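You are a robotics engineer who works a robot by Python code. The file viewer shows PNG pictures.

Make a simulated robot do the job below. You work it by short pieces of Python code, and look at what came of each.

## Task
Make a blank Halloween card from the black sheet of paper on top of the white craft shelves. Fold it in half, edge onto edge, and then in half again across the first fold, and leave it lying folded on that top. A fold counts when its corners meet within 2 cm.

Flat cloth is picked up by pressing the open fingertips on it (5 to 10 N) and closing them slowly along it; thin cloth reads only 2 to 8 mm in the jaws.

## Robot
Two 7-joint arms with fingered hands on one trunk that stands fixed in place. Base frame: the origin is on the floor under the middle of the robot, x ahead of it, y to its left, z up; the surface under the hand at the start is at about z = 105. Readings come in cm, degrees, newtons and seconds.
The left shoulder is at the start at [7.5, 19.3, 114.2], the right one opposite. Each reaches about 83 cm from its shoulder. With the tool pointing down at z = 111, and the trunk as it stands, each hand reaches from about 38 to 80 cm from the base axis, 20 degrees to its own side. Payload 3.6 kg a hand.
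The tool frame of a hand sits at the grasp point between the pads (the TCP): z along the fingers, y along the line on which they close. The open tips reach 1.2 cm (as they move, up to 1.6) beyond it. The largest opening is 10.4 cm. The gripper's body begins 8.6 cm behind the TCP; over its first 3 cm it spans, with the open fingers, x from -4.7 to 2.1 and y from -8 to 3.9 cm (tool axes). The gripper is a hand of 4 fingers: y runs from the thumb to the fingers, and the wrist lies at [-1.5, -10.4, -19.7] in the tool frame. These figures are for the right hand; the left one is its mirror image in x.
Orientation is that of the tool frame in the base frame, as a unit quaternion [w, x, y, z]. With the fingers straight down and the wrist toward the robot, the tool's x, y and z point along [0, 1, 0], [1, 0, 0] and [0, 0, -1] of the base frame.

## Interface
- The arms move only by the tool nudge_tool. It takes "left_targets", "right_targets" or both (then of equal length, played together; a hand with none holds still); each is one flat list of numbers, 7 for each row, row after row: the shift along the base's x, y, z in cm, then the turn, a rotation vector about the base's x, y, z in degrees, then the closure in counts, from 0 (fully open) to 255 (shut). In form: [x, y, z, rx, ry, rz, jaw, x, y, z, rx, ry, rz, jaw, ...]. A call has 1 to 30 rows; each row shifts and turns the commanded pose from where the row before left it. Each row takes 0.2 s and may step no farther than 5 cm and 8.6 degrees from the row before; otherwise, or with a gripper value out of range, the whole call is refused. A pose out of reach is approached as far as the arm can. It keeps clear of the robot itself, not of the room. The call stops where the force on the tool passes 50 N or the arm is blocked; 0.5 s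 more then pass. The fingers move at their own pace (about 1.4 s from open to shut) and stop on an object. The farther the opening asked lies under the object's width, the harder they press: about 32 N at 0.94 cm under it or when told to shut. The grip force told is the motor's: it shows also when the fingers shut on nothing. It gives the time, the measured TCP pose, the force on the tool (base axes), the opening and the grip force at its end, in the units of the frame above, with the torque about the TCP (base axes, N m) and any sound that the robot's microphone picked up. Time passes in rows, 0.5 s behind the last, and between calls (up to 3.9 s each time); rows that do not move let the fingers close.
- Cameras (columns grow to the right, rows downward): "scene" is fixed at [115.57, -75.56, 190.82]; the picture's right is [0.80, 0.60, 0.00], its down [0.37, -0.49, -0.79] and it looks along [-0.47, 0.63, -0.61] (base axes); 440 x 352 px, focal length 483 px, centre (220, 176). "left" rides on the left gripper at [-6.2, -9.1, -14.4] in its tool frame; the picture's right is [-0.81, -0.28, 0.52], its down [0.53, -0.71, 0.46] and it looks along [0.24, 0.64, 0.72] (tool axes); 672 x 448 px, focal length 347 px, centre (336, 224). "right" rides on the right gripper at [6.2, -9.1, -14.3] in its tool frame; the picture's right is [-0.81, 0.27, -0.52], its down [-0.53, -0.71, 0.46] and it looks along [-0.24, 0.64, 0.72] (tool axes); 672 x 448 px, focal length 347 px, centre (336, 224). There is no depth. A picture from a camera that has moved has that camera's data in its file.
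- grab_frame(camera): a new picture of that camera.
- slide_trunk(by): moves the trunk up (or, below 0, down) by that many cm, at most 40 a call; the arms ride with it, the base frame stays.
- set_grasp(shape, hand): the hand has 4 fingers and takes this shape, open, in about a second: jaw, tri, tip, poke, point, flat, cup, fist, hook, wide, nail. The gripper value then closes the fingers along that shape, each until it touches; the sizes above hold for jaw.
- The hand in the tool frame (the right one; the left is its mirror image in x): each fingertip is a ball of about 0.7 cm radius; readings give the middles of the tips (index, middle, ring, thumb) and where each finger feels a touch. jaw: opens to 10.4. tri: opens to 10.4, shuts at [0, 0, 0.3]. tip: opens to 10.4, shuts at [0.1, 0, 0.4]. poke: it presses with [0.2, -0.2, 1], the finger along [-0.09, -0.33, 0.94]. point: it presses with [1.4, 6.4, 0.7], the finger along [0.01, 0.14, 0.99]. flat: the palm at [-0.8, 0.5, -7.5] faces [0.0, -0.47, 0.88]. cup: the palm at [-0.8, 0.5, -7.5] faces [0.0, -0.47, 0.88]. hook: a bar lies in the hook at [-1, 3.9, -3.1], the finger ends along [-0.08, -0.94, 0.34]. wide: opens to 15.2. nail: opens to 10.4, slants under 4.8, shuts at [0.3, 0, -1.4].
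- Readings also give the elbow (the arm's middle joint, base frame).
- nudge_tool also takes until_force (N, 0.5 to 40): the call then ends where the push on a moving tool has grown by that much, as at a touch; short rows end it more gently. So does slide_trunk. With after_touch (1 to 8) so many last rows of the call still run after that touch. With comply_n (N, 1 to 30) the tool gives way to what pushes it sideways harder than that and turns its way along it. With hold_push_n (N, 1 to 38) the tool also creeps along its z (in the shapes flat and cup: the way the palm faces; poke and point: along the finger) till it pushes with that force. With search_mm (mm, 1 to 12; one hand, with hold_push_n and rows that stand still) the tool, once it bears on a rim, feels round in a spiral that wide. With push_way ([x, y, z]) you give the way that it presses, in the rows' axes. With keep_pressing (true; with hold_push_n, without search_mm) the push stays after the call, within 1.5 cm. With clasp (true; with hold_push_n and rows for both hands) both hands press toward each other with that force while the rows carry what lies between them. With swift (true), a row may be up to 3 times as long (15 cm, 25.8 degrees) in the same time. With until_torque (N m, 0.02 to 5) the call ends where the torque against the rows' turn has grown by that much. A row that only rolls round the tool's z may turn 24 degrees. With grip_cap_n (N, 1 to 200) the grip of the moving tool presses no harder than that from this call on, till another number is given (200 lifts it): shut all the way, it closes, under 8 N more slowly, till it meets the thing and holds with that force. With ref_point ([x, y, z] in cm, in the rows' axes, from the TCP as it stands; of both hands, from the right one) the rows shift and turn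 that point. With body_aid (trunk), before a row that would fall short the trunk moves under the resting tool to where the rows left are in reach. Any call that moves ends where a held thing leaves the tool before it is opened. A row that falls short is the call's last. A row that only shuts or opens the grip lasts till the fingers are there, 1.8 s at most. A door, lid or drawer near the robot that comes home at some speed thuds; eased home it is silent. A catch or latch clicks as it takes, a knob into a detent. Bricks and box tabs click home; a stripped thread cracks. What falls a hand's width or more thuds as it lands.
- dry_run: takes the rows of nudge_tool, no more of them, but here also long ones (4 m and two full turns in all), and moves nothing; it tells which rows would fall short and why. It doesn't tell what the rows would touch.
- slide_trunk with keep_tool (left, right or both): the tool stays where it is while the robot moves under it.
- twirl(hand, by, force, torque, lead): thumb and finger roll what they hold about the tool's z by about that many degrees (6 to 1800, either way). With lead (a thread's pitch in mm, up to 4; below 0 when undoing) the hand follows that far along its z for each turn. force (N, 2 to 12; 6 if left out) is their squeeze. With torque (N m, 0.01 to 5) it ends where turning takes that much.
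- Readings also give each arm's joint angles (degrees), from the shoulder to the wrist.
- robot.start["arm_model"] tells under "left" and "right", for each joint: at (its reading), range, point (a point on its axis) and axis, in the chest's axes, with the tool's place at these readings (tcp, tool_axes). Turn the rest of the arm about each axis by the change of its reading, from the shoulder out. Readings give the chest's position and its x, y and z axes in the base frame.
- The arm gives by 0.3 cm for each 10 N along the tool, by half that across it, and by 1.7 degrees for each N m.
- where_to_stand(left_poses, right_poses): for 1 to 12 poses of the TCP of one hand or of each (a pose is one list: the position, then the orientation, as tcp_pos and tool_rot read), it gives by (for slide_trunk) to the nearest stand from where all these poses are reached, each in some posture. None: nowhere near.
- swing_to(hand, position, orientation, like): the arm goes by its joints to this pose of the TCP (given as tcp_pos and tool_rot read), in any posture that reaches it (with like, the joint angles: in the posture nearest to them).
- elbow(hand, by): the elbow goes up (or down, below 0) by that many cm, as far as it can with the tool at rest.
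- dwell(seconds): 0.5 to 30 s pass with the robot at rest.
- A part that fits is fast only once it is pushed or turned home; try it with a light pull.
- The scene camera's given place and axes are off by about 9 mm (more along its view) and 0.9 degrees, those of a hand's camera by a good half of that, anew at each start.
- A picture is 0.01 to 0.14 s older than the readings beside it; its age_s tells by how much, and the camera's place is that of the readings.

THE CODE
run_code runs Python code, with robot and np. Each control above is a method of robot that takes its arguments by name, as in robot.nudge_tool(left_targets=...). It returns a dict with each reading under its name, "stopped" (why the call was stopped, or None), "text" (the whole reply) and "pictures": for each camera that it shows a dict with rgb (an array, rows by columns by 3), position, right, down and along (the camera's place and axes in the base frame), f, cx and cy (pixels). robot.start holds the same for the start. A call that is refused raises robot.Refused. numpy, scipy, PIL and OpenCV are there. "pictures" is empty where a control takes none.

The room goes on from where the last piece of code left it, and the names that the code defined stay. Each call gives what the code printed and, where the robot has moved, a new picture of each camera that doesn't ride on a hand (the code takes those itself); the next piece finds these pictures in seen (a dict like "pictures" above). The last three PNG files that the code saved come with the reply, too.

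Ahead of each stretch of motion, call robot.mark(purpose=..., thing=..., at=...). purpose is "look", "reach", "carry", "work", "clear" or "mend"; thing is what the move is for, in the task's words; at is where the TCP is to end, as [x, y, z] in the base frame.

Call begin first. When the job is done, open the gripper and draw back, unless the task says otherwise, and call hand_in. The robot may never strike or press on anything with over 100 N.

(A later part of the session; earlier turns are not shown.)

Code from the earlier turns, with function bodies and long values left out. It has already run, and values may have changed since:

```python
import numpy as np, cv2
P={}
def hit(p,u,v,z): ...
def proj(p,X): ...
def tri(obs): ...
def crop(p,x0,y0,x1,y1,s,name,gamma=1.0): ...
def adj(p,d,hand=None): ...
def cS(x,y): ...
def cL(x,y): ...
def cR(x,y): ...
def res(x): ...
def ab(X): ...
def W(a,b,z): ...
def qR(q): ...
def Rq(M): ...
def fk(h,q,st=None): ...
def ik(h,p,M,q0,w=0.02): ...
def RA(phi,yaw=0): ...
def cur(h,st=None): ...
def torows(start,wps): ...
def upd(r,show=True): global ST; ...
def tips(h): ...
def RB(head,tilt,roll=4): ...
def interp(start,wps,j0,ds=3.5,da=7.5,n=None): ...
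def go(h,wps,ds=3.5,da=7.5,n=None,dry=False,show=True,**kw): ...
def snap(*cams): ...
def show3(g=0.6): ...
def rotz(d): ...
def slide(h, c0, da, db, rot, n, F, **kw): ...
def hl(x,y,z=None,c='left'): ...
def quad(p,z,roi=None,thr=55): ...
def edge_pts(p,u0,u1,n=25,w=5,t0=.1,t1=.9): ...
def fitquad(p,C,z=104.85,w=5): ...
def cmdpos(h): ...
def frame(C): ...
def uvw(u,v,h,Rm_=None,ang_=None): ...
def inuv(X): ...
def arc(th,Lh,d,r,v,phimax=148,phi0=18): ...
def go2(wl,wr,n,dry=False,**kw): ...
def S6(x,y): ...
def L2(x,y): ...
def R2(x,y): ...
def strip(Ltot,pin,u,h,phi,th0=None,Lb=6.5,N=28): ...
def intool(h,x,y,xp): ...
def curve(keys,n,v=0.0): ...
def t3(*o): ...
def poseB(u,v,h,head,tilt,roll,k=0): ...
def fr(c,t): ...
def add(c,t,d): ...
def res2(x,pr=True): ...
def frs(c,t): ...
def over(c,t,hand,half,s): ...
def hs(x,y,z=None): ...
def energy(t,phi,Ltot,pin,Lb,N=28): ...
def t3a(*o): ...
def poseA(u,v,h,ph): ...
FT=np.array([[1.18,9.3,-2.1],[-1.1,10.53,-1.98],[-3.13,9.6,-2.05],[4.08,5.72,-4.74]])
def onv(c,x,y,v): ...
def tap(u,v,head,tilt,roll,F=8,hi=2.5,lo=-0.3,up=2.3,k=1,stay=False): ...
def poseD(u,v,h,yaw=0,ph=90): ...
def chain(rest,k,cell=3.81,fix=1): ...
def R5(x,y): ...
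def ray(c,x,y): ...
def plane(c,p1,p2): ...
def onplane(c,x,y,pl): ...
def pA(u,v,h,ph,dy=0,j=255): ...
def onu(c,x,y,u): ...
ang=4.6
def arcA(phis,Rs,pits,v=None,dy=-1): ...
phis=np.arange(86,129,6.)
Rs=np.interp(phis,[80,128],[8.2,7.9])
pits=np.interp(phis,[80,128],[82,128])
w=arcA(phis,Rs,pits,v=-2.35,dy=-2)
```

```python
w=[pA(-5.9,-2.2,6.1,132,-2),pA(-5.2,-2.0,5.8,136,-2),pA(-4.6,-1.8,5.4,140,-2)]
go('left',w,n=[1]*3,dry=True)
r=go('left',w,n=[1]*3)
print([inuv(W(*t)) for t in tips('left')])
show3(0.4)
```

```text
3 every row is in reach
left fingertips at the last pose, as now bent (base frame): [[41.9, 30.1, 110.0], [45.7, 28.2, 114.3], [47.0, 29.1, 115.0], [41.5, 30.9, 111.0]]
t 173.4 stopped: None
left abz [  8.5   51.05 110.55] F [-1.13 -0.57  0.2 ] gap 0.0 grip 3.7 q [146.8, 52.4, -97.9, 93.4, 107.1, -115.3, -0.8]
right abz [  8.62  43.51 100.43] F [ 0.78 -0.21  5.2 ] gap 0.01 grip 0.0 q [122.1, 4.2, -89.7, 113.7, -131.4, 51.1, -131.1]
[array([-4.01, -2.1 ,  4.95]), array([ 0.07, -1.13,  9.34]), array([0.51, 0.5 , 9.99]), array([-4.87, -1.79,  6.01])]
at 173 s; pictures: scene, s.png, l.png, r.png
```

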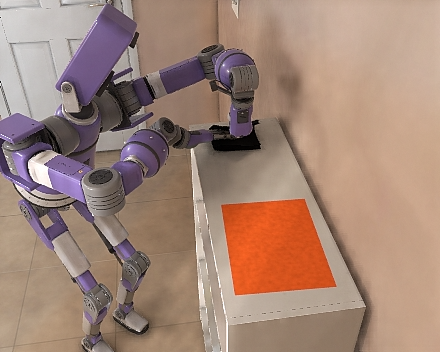

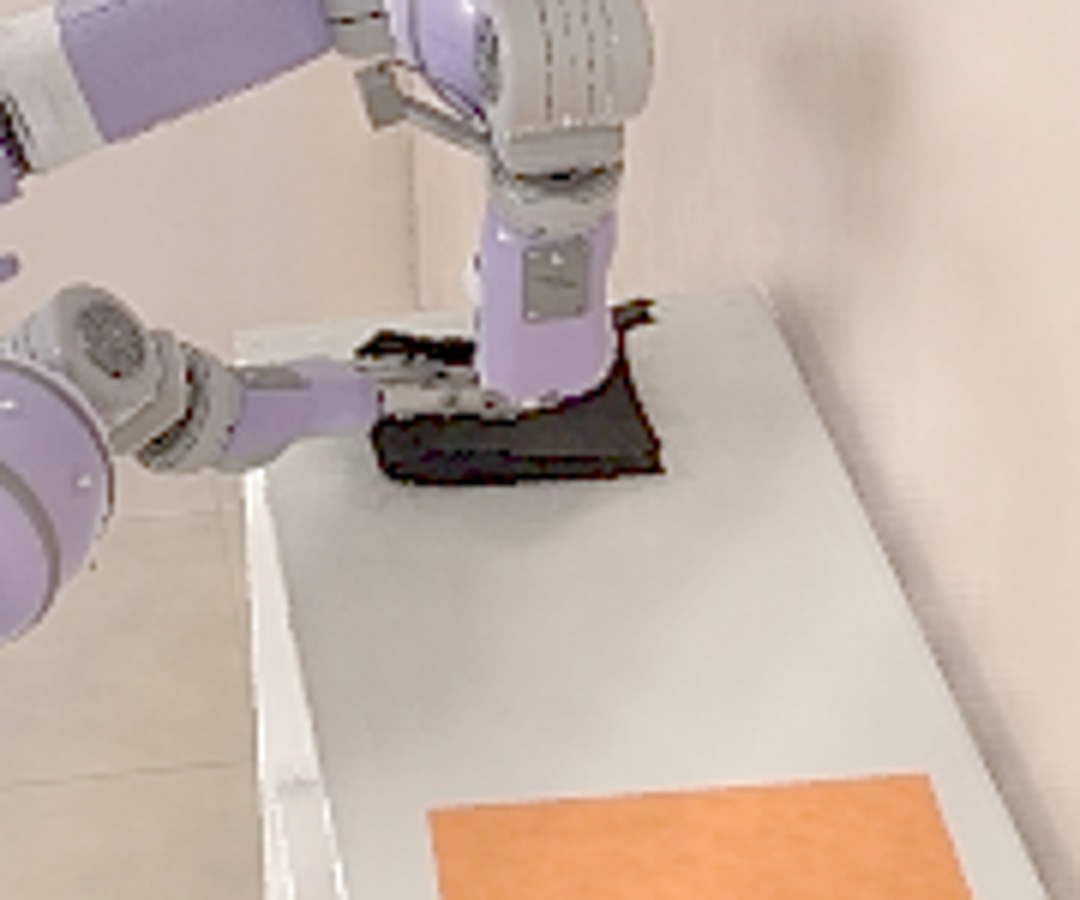

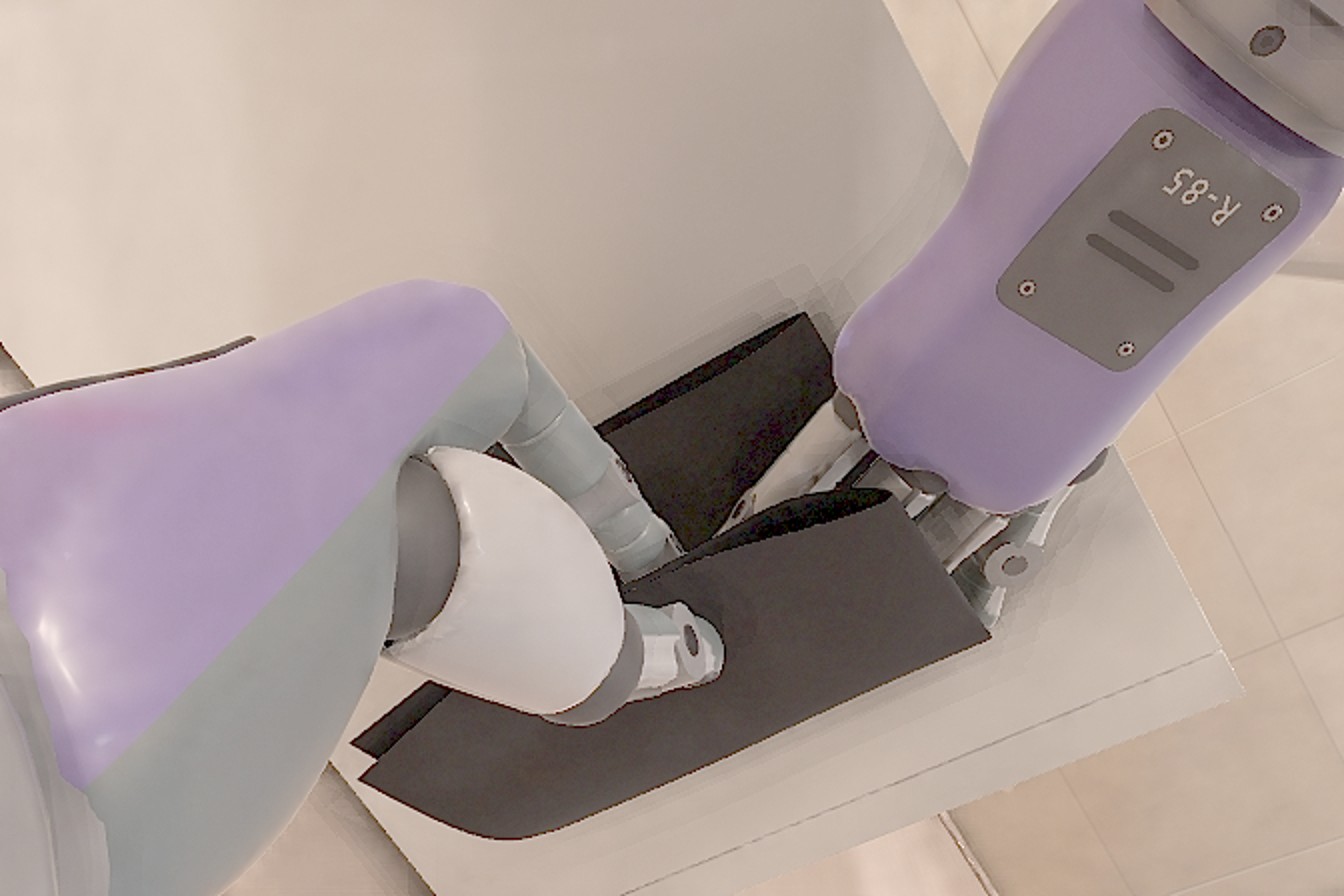

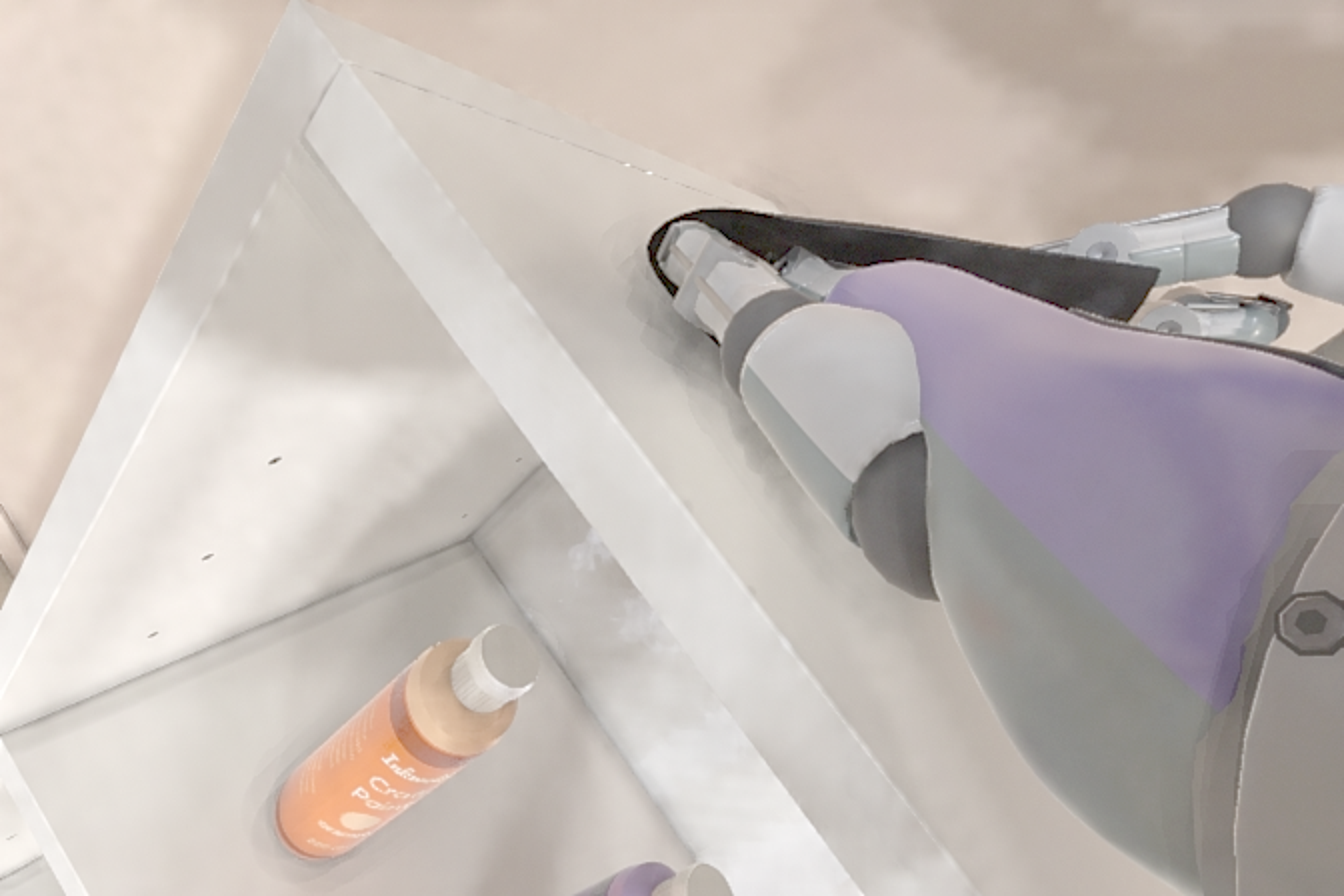

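```python
print('flap near', t3(L2(893,493),R2(1159,267)), t3(S6(357,351),L2(893,493),R2(1159,267)))
print('flap far inner', t3(S6(653,318),L2(350,744)),'outer',t3(S6(652,302),L2(359,778)))
print('base near right', t3(S6(385,470),L2(805,312)))
for nm,(x,y) in dict(tfr=(660,447),bfr=(665,472),hingefar=(625,360)).items():
    print(nm,[inuv(W(*hs(x,y,z))) for z in (105,106,107)])
print('near edge', [onv('right',x,y,-7.6) for x,y in [(1159,267),(1000,243),(850,222),(730,208),(690,211),(660,227),(647,250),(655,275),(672,297),(715,345)]])
print('hinge near', t3(L2(991,637),R2(660,228)))
print('nose line',[inuv(W(*hl(x,y,106.2))) for x,y in [(991,637),(800,722),(650,790),(540,834)]])
print('base right edge',[inuv(W(*hl(x,y,105.3))) for x,y in [(790,315),(700,365),(597,427)]],[inuv(W(*hl(x,y,106.7))) for x,y in [(805,312),(700,385),(605,437)]])
crop(P['scene'],195,110,275,160,16,'s.png',0.35)
```

```text
flap near (array([-3.68, -7.73,  7.91]), [array([0.9, 1.6]), array([0.5, 1.8])]) (array([-3.74, -8.46,  7.36]), [array([ 2., -2.]), array([ 15. , -11.5]), array([-10.4,  11.5])])
flap far inner (array([-1.69,  6.11,  7.81]), [array([ 0.2, -0.4]), array([ 1.8, -2.5])]) outer (array([-2.43,  6.21,  8.25]), [array([ 0.1, -0.2]), array([ 0.8, -1.2])])
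base near right (array([-0.28, -8.45,  1.54]), [array([ 0.1, -0. ]), array([ 0.7, -0.3])])
tfr [array([-1.13,  6.6 ,  0.  ]), array([0.28, 6.12, 1.  ]), array([1.7 , 5.64, 2.  ])]
bfr [array([1.17, 6.17, 0.  ]), array([2.56, 5.69, 1.  ]), array([3.95, 5.22, 2.  ])]
hingefar [array([-9.84,  7.25,  0.  ]), array([-8.32,  6.76,  1.  ]), array([-6.81,  6.27,  2.  ])]
near edge [array([-3.73, -7.6 ,  7.95]), array([-6.03, -7.6 ,  6.23]), array([-8.48, -7.6 ,  4.35]), array([-10.67,  -7.6 ,   2.6 ]), array([-11.33,  -7.6 ,   1.85]), array([-11.62,  -7.6 ,   1.04]), array([-11.48,  -7.6 ,   0.41]), array([-10.89,  -7.6 ,   0.15]), array([-10.19,  -7.6 ,   0.11]), array([-8.57, -7.6 ,  0.16])]
hinge near (array([-11.74,  -7.37,   0.99]), [array([-0.8, -0.9]), array([-0.3, -1.4])])
nose line [array([-11.68,  -7.39,   1.2 ]), array([-11.11,  -0.82,   1.2 ]), array([-10.63,   5.09,   1.2 ]), array([-10.05,   9.75,   1.2 ])]
base right edge [array([-0.19, -8.03,  0.3 ]), array([ 0.19, -5.02,  0.3 ]), array([ 0.54, -1.2 ,  0.3 ])] [array([-0.26, -8.41,  1.7 ]), array([-0.18, -4.89,  1.7 ]), array([ 0.23, -1.68,  1.7 ])]
at 173 s; pictures: s.png
```

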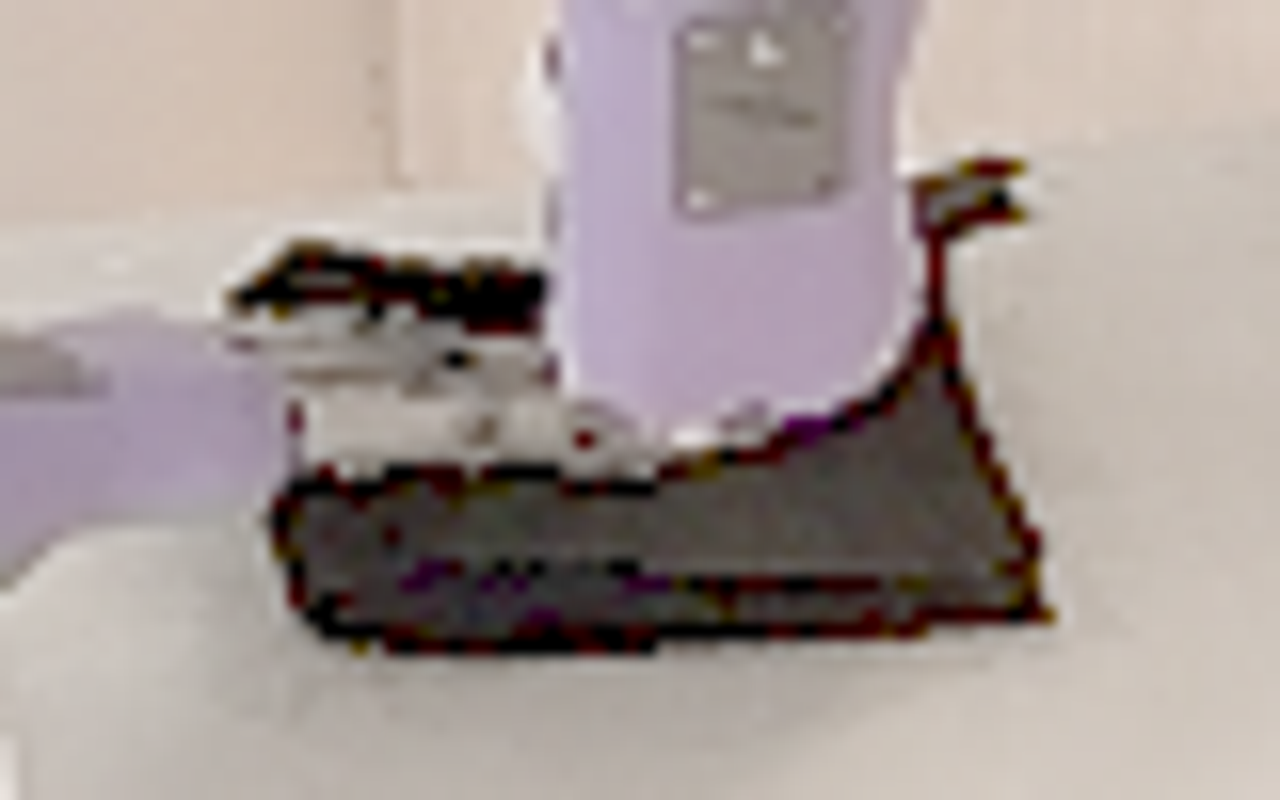

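```python
p,M=cur('right');D=lambda u,v,h:rotz(ang)@W(u,v,h)
wr=[(p+D(0.25,-0.3,0.9),M,0),(p+D(1.3,-3,1.5),M,0),(p+D(2.2,-6,2.1),M,0),(p+D(2.6,-9.3,2.8),M,0)]
go('right',wr,n=[2,1,1,1],dry=True)
robot.mark(purpose='clear',thing='black sheet of paper',at=[float(v) for v in wr[-1][0]])
r=go('right',wr,n=[2,2,1,1])
Rm=ab(uvw(0.43,-1.1,0))[:2];ang=-1.0
print(Rm,[inuv(W(*t)) for t in tips('right')],[inuv(W(*t)) for t in tips('left')])
show3(0.4)
```

```text
5 every row is in reach
right fingertips at the last pose, as now bent (base frame): [[33.4, 24.6, 108.0], [35.9, 25.1, 108.2], [37.7, 23.4, 108.5], [29.5, 21.1, 108.6]]
t 175.2 stopped: None
left abz [  8.51  51.07 110.56] F [-0.14  0.28  1.2 ] gap 0.0 grip 3.7 q [146.7, 52.3, -97.8, 93.3, 107.1, -115.4, -0.7]
right abz [ 12.22  34.28 103.04] F [-0.78  0.21  0.4 ] gap 9.6 grip 0.1 q [125.2, 19.1, -85.9, 134.3, -128.0, 56.5, -127.5]
[12.78 52.22] [array([ -6.02, -11.56,   3.09]), array([-4.47, -9.49,  3.34]), array([-2.14, -9.24,  3.6 ]), array([ -6.48, -16.87,   3.68])] [array([-4.31, -1.42,  4.96]), array([-0.34, -0.05,  9.35]), array([-0.07,  1.62, 10.  ]), array([-5.19, -1.19,  6.02])]
at 175 s; pictures: scene, s.png, l.png, r.png
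```

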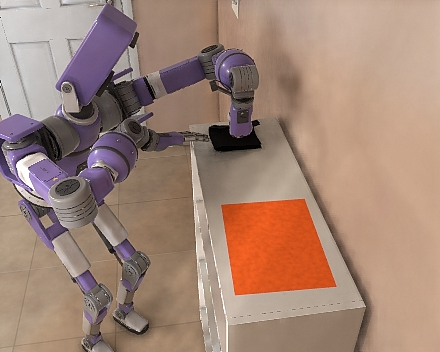

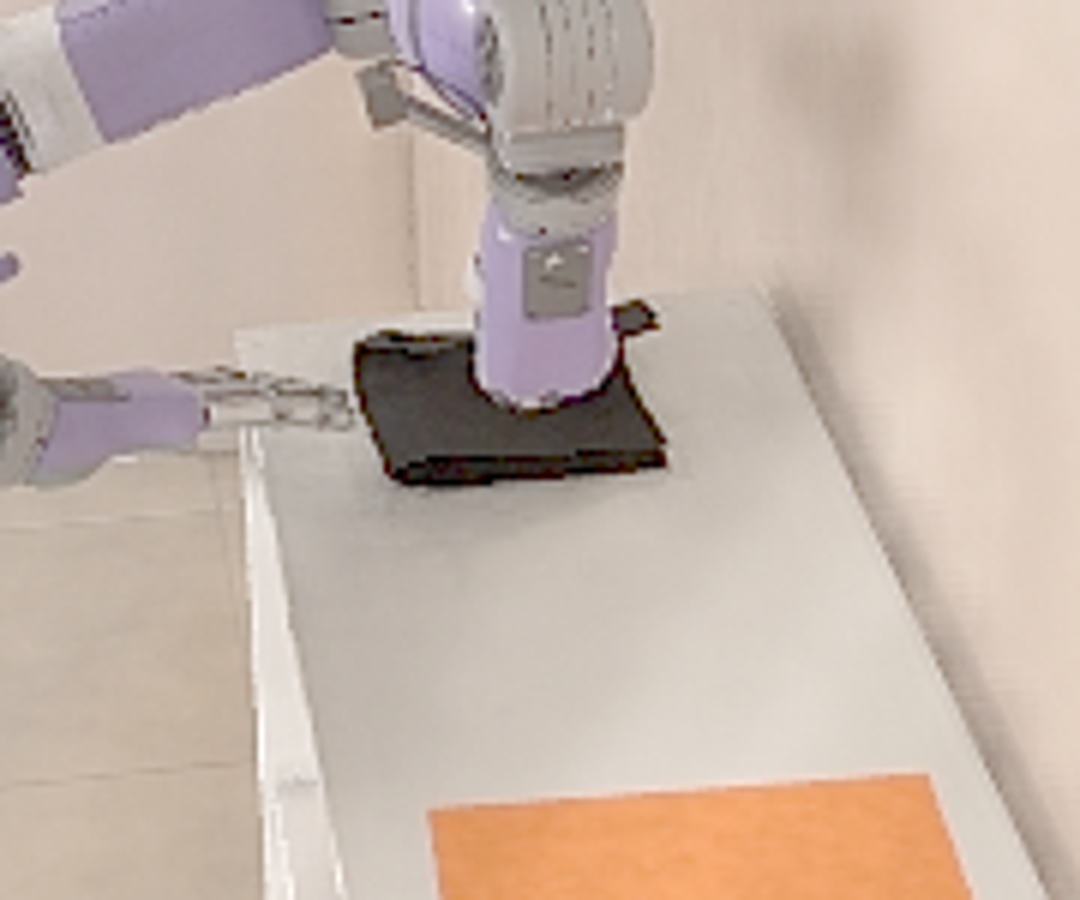

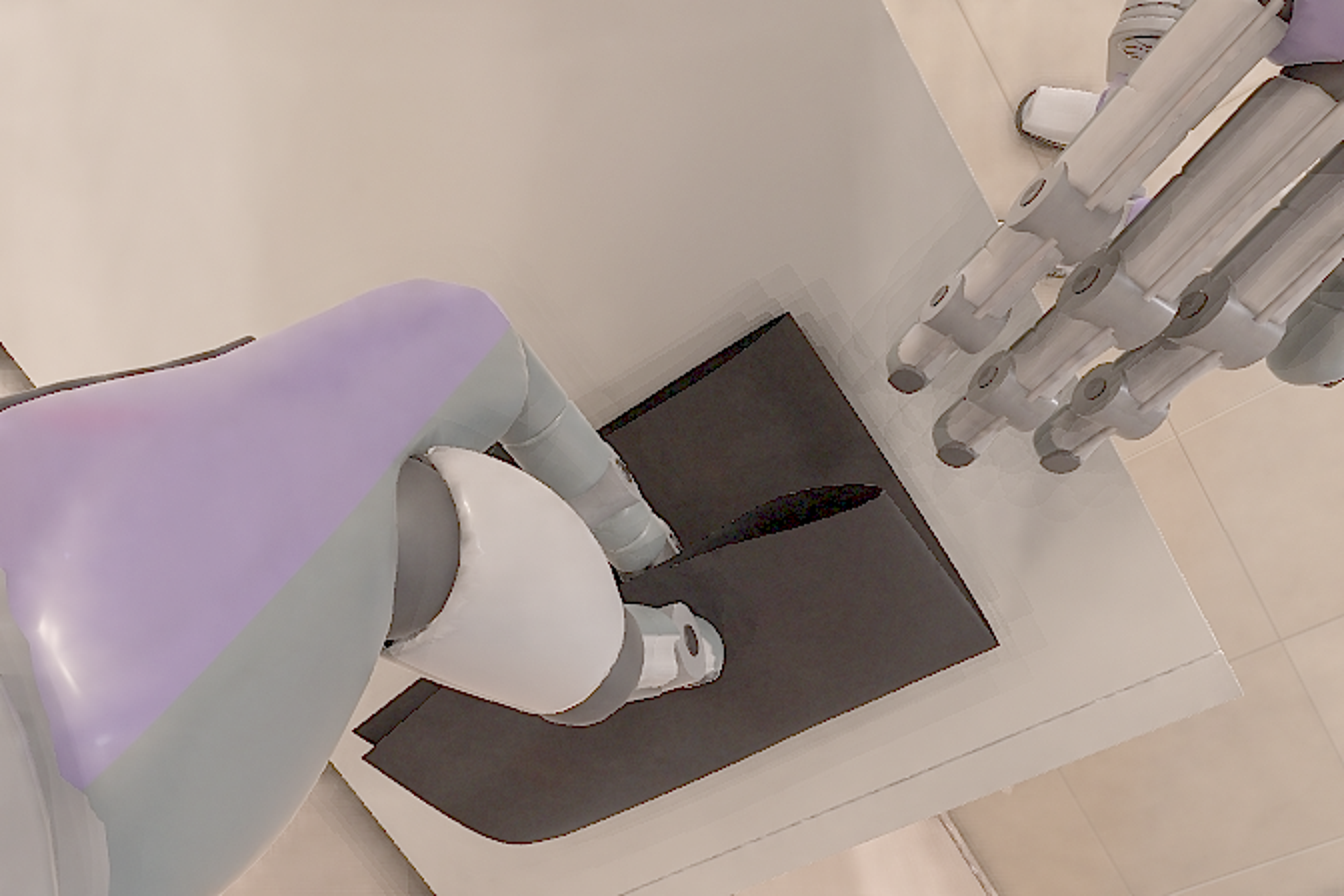

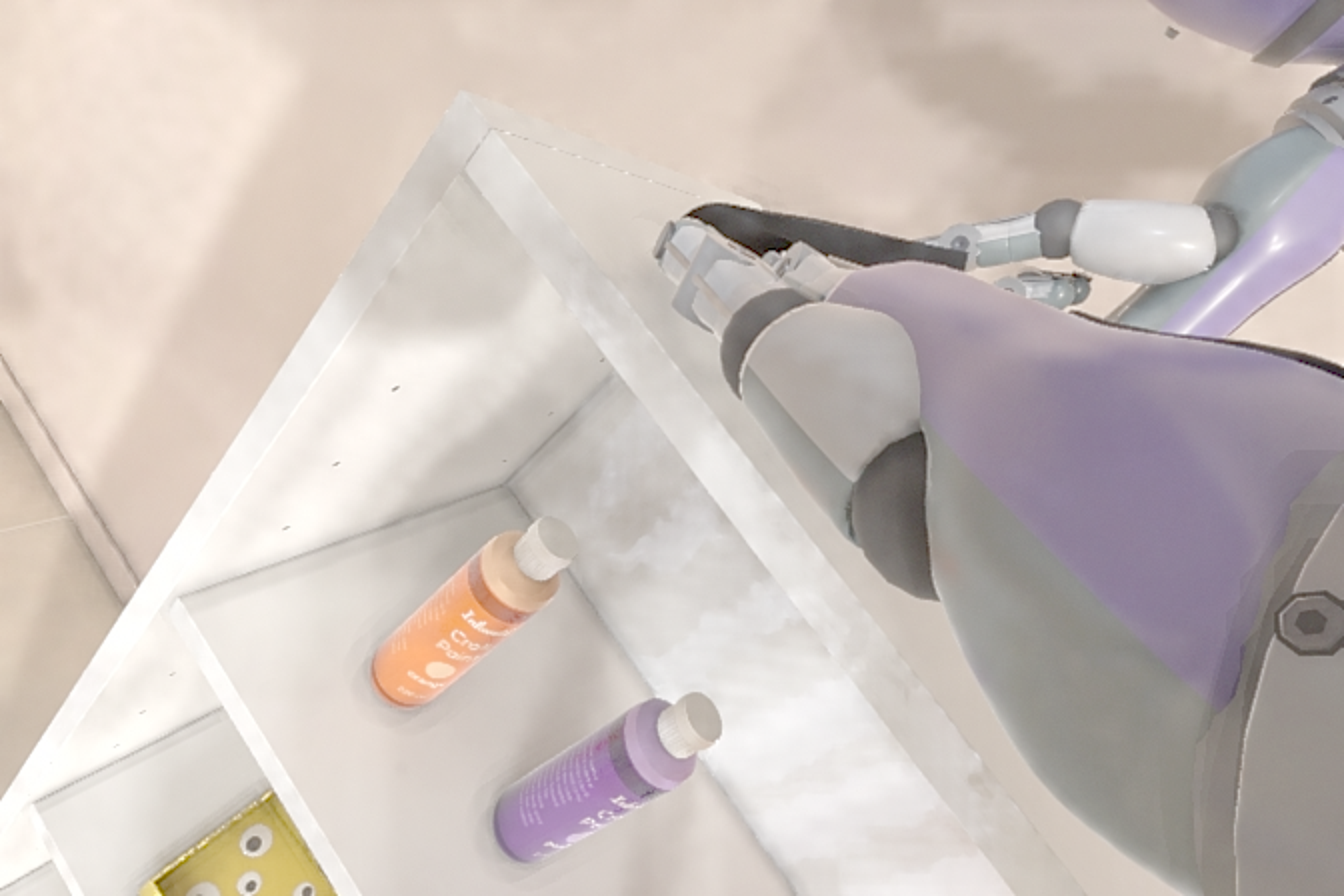

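```python
print('flap near', t3(L2(883,488),R2(968,254)), t3(S6(355,346),L2(883,488)))
print('flap far inner', t3(S6(658,322),L2(353,733)),'outer',t3(S6(650,303),L2(362,757)))
print('base near right', t3(S6(389,470),L2(789,313)), 'far',inuv(W(*hs(667,466))))
print('nose line',[inuv(W(*hl(x,y,106.3))) for x,y in [(999,645),(800,730),(650,797),(550,838)]])
wl=[pA(-4.1,-1.25,4.4,142,1),pA(-3.55,-1.2,3.2,144,1),pA(-3.15,-1.15,2.0,146,1)]
pB1,MB1=poseB(-9.5,-11,5.6,22,11,-7);pB2,MB2=poseB(-10.6,-6,5.6,14,11,-7);pB3,MB3=poseB(-10.4,-1.0,5.0,10,11,-7)
wr=[(pB1,MB1,0),(pB2,MB2,0),(pB3,MB3,0)]
print([inuv(pB3+MB3@f) for f in FT])
go2(wl,wr,([1,2,2],[3,2,2]),dry=True)
```

```text
flap near (array([-3.18, -6.87,  7.91]), [array([0.5, 0.7]), array([0.1, 0.5])]) (array([-3.69, -7.65,  6.74]), [array([2.6, 0.1]), array([18.4, -6.5])])
flap far inner (array([-2.72,  7.16,  7.51]), [array([ 0. , -0.1]), array([ 0.3, -0.4])]) outer (array([-3.16,  6.73,  8.3 ]), [array([-0.2,  0.3]), array([-1.4,  2.1])])
base near right (array([ 0.25, -7.1 ,  1.67]), [array([ 0.5, -0. ]), array([ 2.5, -1.1])]) far [-0.57  7.54 -0.05]
nose line [array([-11.68,  -7.51,   1.3 ]), array([-11.65,  -0.72,   1.3 ]), array([-11.74,   5.18,   1.3 ]), array([-11.66,   9.46,   1.3 ])]
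[array([-10.4,  -1. ,   5. ]), array([-8.41,  0.58,  5.52]), array([-6.24,  0.04,  5.56]), array([-12.68,  -5.66,   6.11])]
7 every row is in reach
left fingertips at the last pose, as now bent (base frame): [[43.2, 29.0, 106.4], [47.2, 26.6, 110.3], [48.6, 27.4, 110.9], [42.9, 29.7, 107.6]]
right fingertips at the last pose, as now bent (base frame): [[37.9, 35.3, 110.4], [40.4, 34.8, 110.4], [41.6, 32.8, 110.8], [32.8, 33.5, 110.9]]
at 175 s; pictures: scene
```

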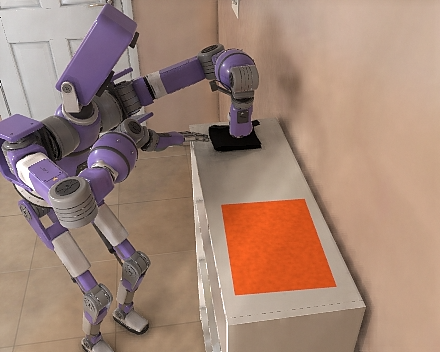

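```python
wl=[pA(-4.15,-1.25,4.4,142,1),pA(-3.65,-1.15,3.2,144,1),pA(-3.3,-1.1,2.0,146,1)]
robot.mark(purpose='work',thing='black sheet of paper',at=[float(v) for v in wl[-1][0]])
r=go2(wl,wr,([1,2,2],[3,2,2]))
print([inuv(W(*t)) for t in tips('right')],[inuv(W(*t)) for t in tips('left')])
show3(0.4)
```

```text
t 177.1 stopped: None
left abz [  9.95  51.29 106.91] F [-0.64 -0.21 -0.3 ] gap 0.0 grip 3.9 q [149.1, 46.5, -109.1, 91.2, 108.5, -111.1, -3.4]
right abz [  5.26  43.78 105.25] F [ 0.49 -0.21  0.8 ] gap 9.6 grip 0.1 q [140.2, -8.6, -88.6, 110.5, -126.3, 68.2, -104.7]
[array([-10.74,  -0.55,   5.16]), array([-8.6 ,  0.9 ,  5.39]), array([-6.31,  0.37,  5.67]), array([-12.76,  -5.35,   5.85])] [array([-2.95, -1.17,  1.32]), array([1.53, 0.03, 5.24]), array([1.94, 1.69, 5.85]), array([-3.7 , -0.9 ,  2.47])]
at 177 s; pictures: scene, s.png, l.png, r.png
```

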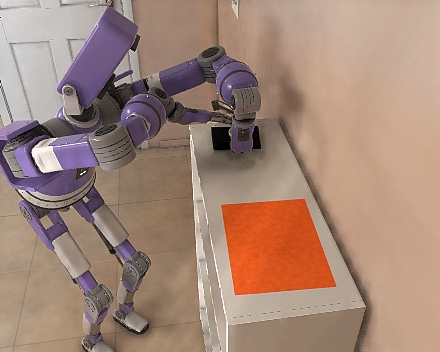

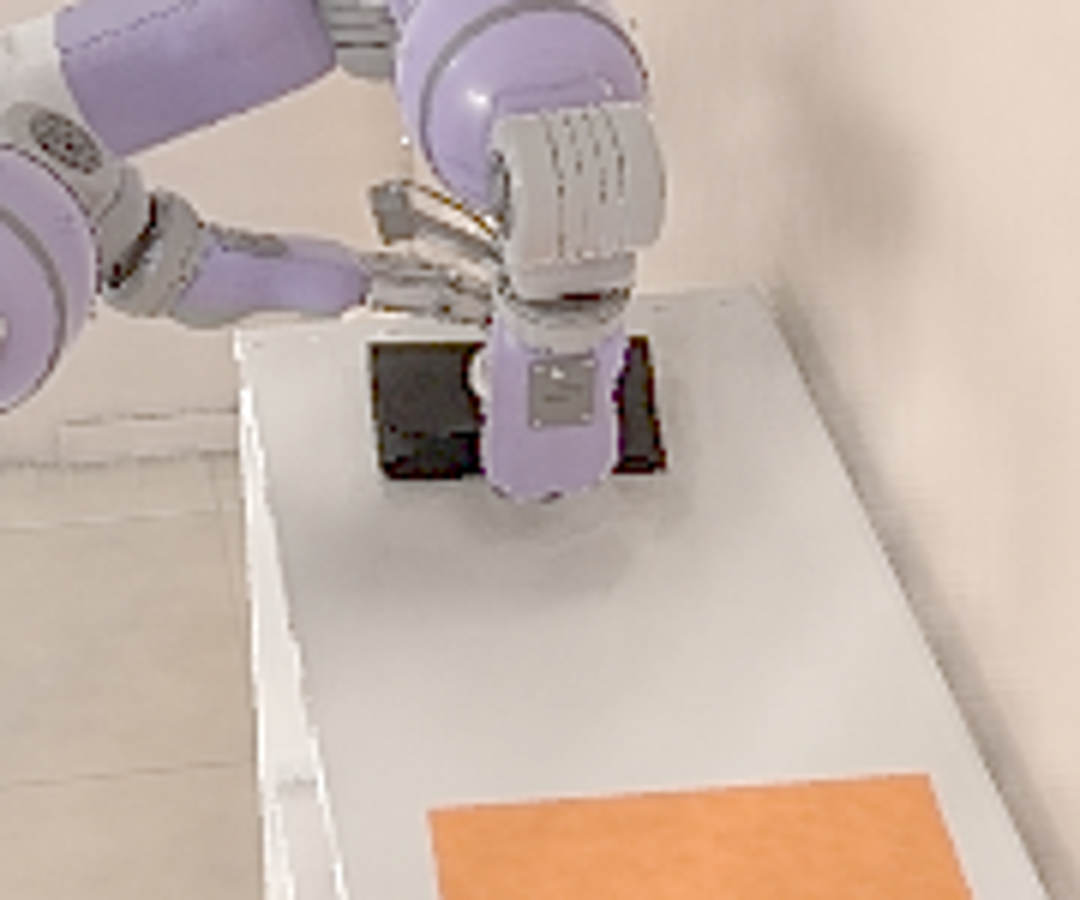

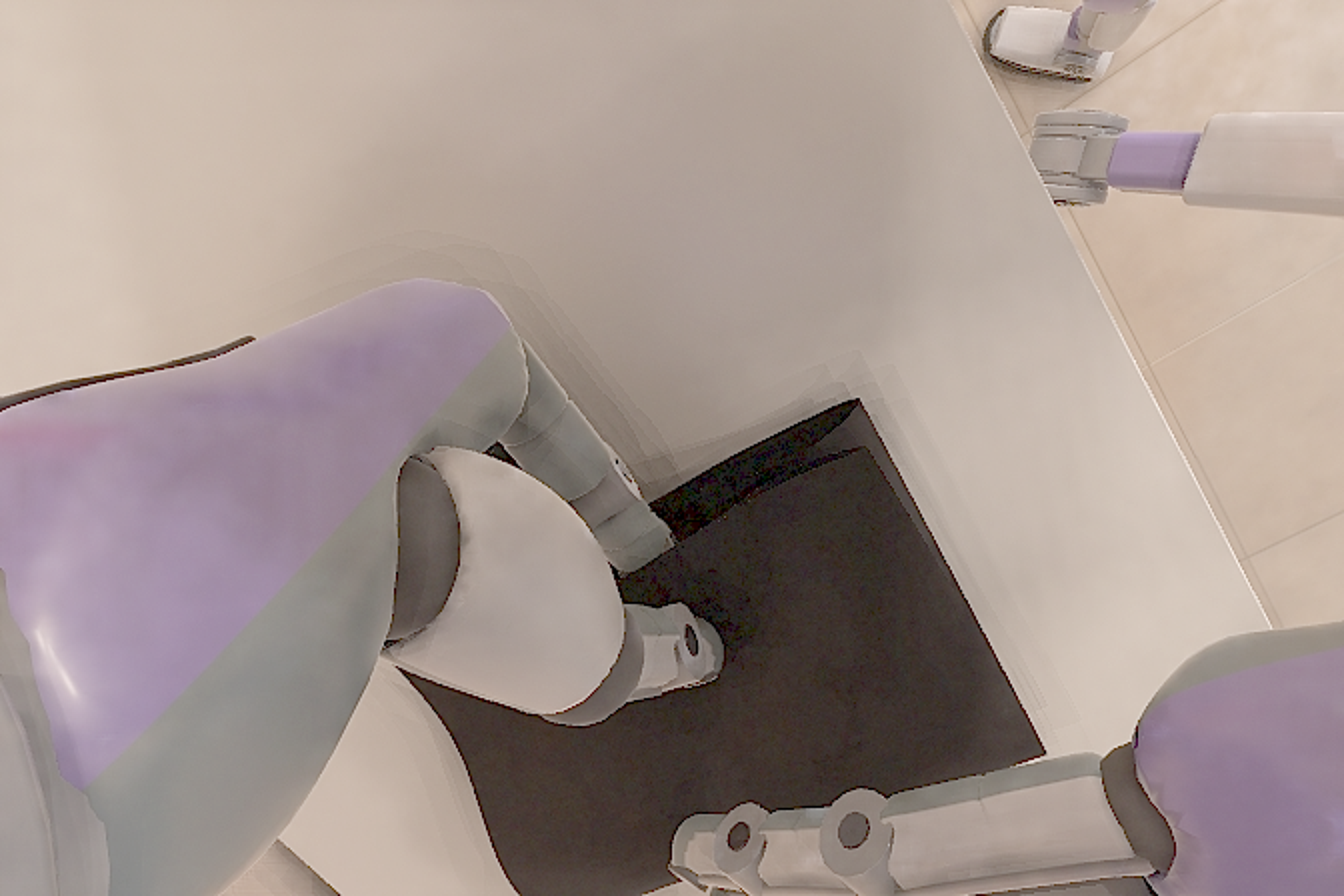

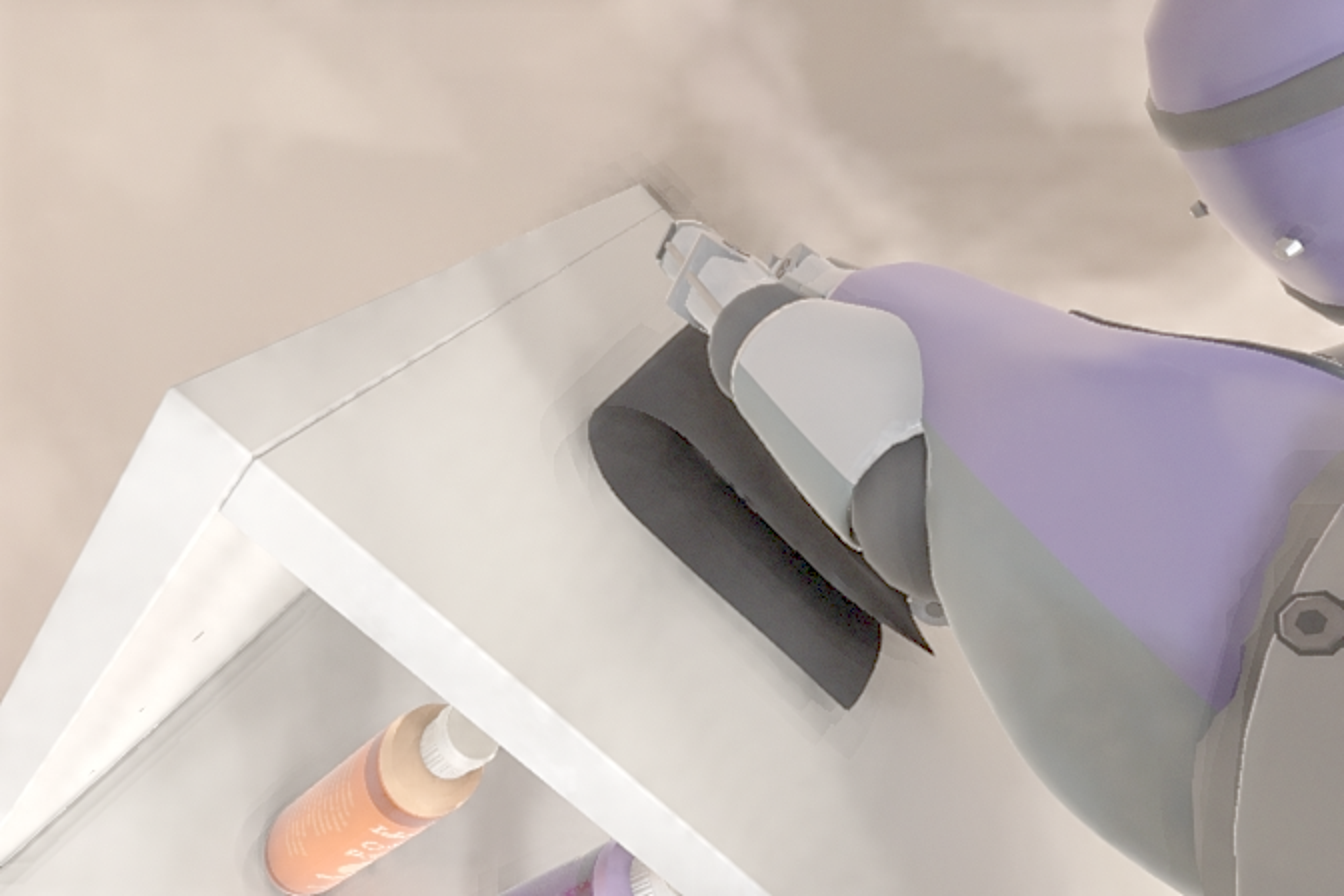

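```python
print('flap near', t3(L2(864,447),R2(935,656)))
print('base near right', t3(L2(859,398),R2(850,710)))
print('nose near', t3(L2(1046,753),R2(594,412)))
print('near edge', [onv('right',x,y,-7.45) for x,y in [(935,656),(820,565),(720,478),(660,420),(620,405),(592,415),(590,450),(620,500),(720,597),(850,710)]])
for nm,(x,y) in dict(bfr=(666,467),nosefar=(645,338),nosenear=(371,343)).items():
    print(nm,[inuv(W(*hs(x,y,z))) for z in (105,106,107,108)])
print('far edge',[inuv(W(*hl(x,y,z))) for x,y,z in [(398,670,107.5),(398,670,105),(465,760,107.5),(520,893,107)]])
crop(P['scene'],200,115,275,160,16,'s.png',0.3)
```

```text
flap near (array([-1.07, -6.78,  3.48]), [array([ 0.1, -0.3]), array([-0.1, -0.2])])
base near right (array([-1.1 , -7.25,  0.68]), [array([-0.1,  0.4]), array([0.1, 0.3])])
nose near (array([-12.02,  -6.59,   1.57]), [array([-0.5, -3.4]), array([ 0.4, -3.2])])
near edge [array([-1.56, -7.45,  3.79]), array([-5.36, -7.45,  3.32]), array([-8.69, -7.45,  3.07]), array([-10.73,  -7.45,   3.04]), array([-11.64,  -7.45,   2.57]), array([-11.93,  -7.45,   1.82]), array([-11.34,  -7.45,   1.05]), array([-9.88, -7.45,  0.59]), array([-6.14, -7.45,  0.56]), array([-1.27, -7.45,  0.82])]
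bfr [array([-0.42,  7.45,  0.  ]), array([1.01, 7.11, 1.  ]), array([2.45, 6.77, 2.  ]), array([3.88, 6.43, 3.  ])]
nosefar [array([-13.14,   8.84,   0.  ]), array([-11.56,   8.49,   1.  ]), array([-9.97,  8.13,  2.  ]), array([-8.39,  7.78,  3.  ])]
nosenear [array([-14.8 ,  -6.39,   0.  ]), array([-13.2 ,  -6.56,   1.  ]), array([-11.6 ,  -6.74,   2.  ]), array([-9.99, -6.92,  3.  ])]
far edge [array([-0.34,  6.26,  2.5 ]), array([-1.19,  8.51,  0.  ]), array([-3.56,  6.66,  2.5 ]), array([-8.7 ,  9.01,  2.  ])]
at 177 s; pictures: s.png
```

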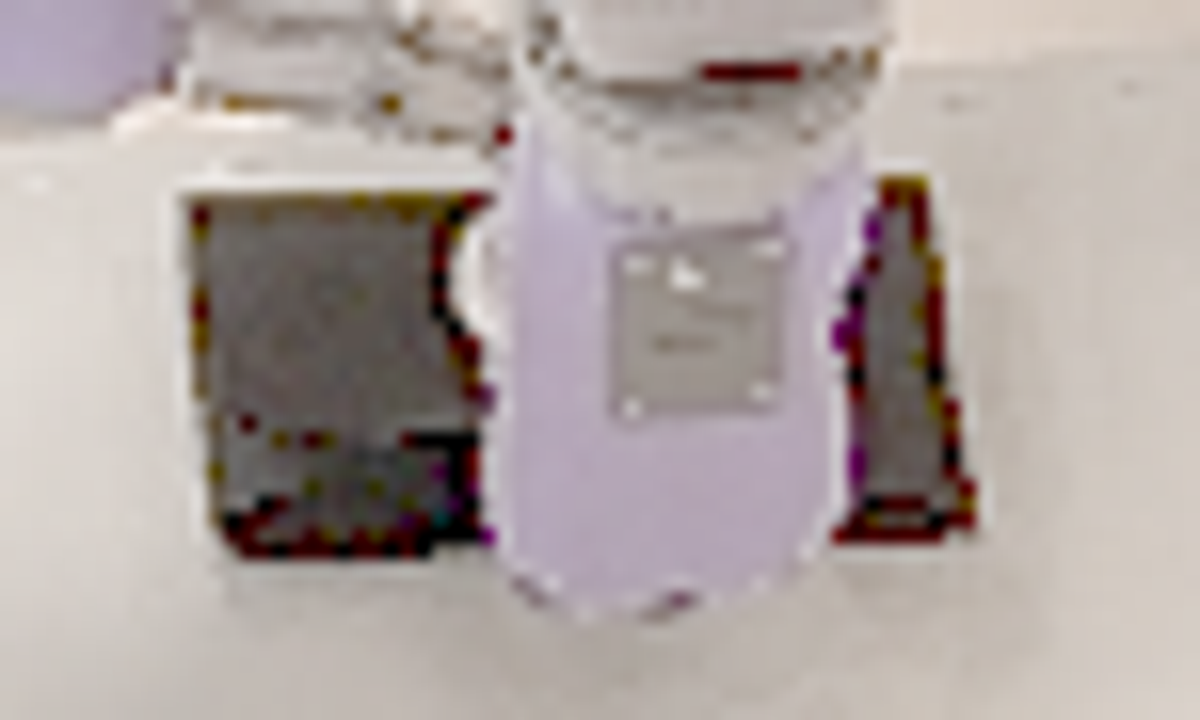

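```python
p,M=cur('right');D=lambda u,v,h:rotz(ang)@W(u,v,h)
wr=[(p+D(-0.25,0,-2.0),M,0),(p+D(-0.25,0,-5.8),M,0)]
robot.mark(purpose='work',thing='black sheet of paper',at=[float(v) for v in p+D(-0.25,0,-4.6)])
r=go('right',wr,n=[2,10],until_force=10)
print([inuv(W(*t)) for t in tips('right')],[inuv(W(*t)) for t in tips('left')])
print([l for l in r['text'].split('\n') if 'touch' in l])
show3(0.4)
```

```text
t 180.4 stopped: None
left abz [  9.99  51.27 106.88] F [-1.2   1.34 -0.7 ] gap 0.0 grip 3.2 q [149.3, 46.6, -109.2, 91.3, 108.6, -111.0, -3.4]
right abz [  4.67  43.76 100.06] F [ 1.06 -2.19 10.1 ] gap 0.02 grip 0.1 q [132.4, -10.2, -93.8, 113.0, -138.3, 70.2, -99.7]
[array([-11.19,  -0.54,   0.72]), array([-9.18,  0.83,  0.7 ]), array([-6.9 ,  0.21,  0.86]), array([-13.28,  -5.56,   0.82])] [array([-2.91, -1.19,  1.29]), array([1.57, 0.02, 5.21]), array([1.99, 1.68, 5.82]), array([-3.66, -0.91,  2.44])]
[]
at 181 s; pictures: scene, s.png, l.png, r.png
```

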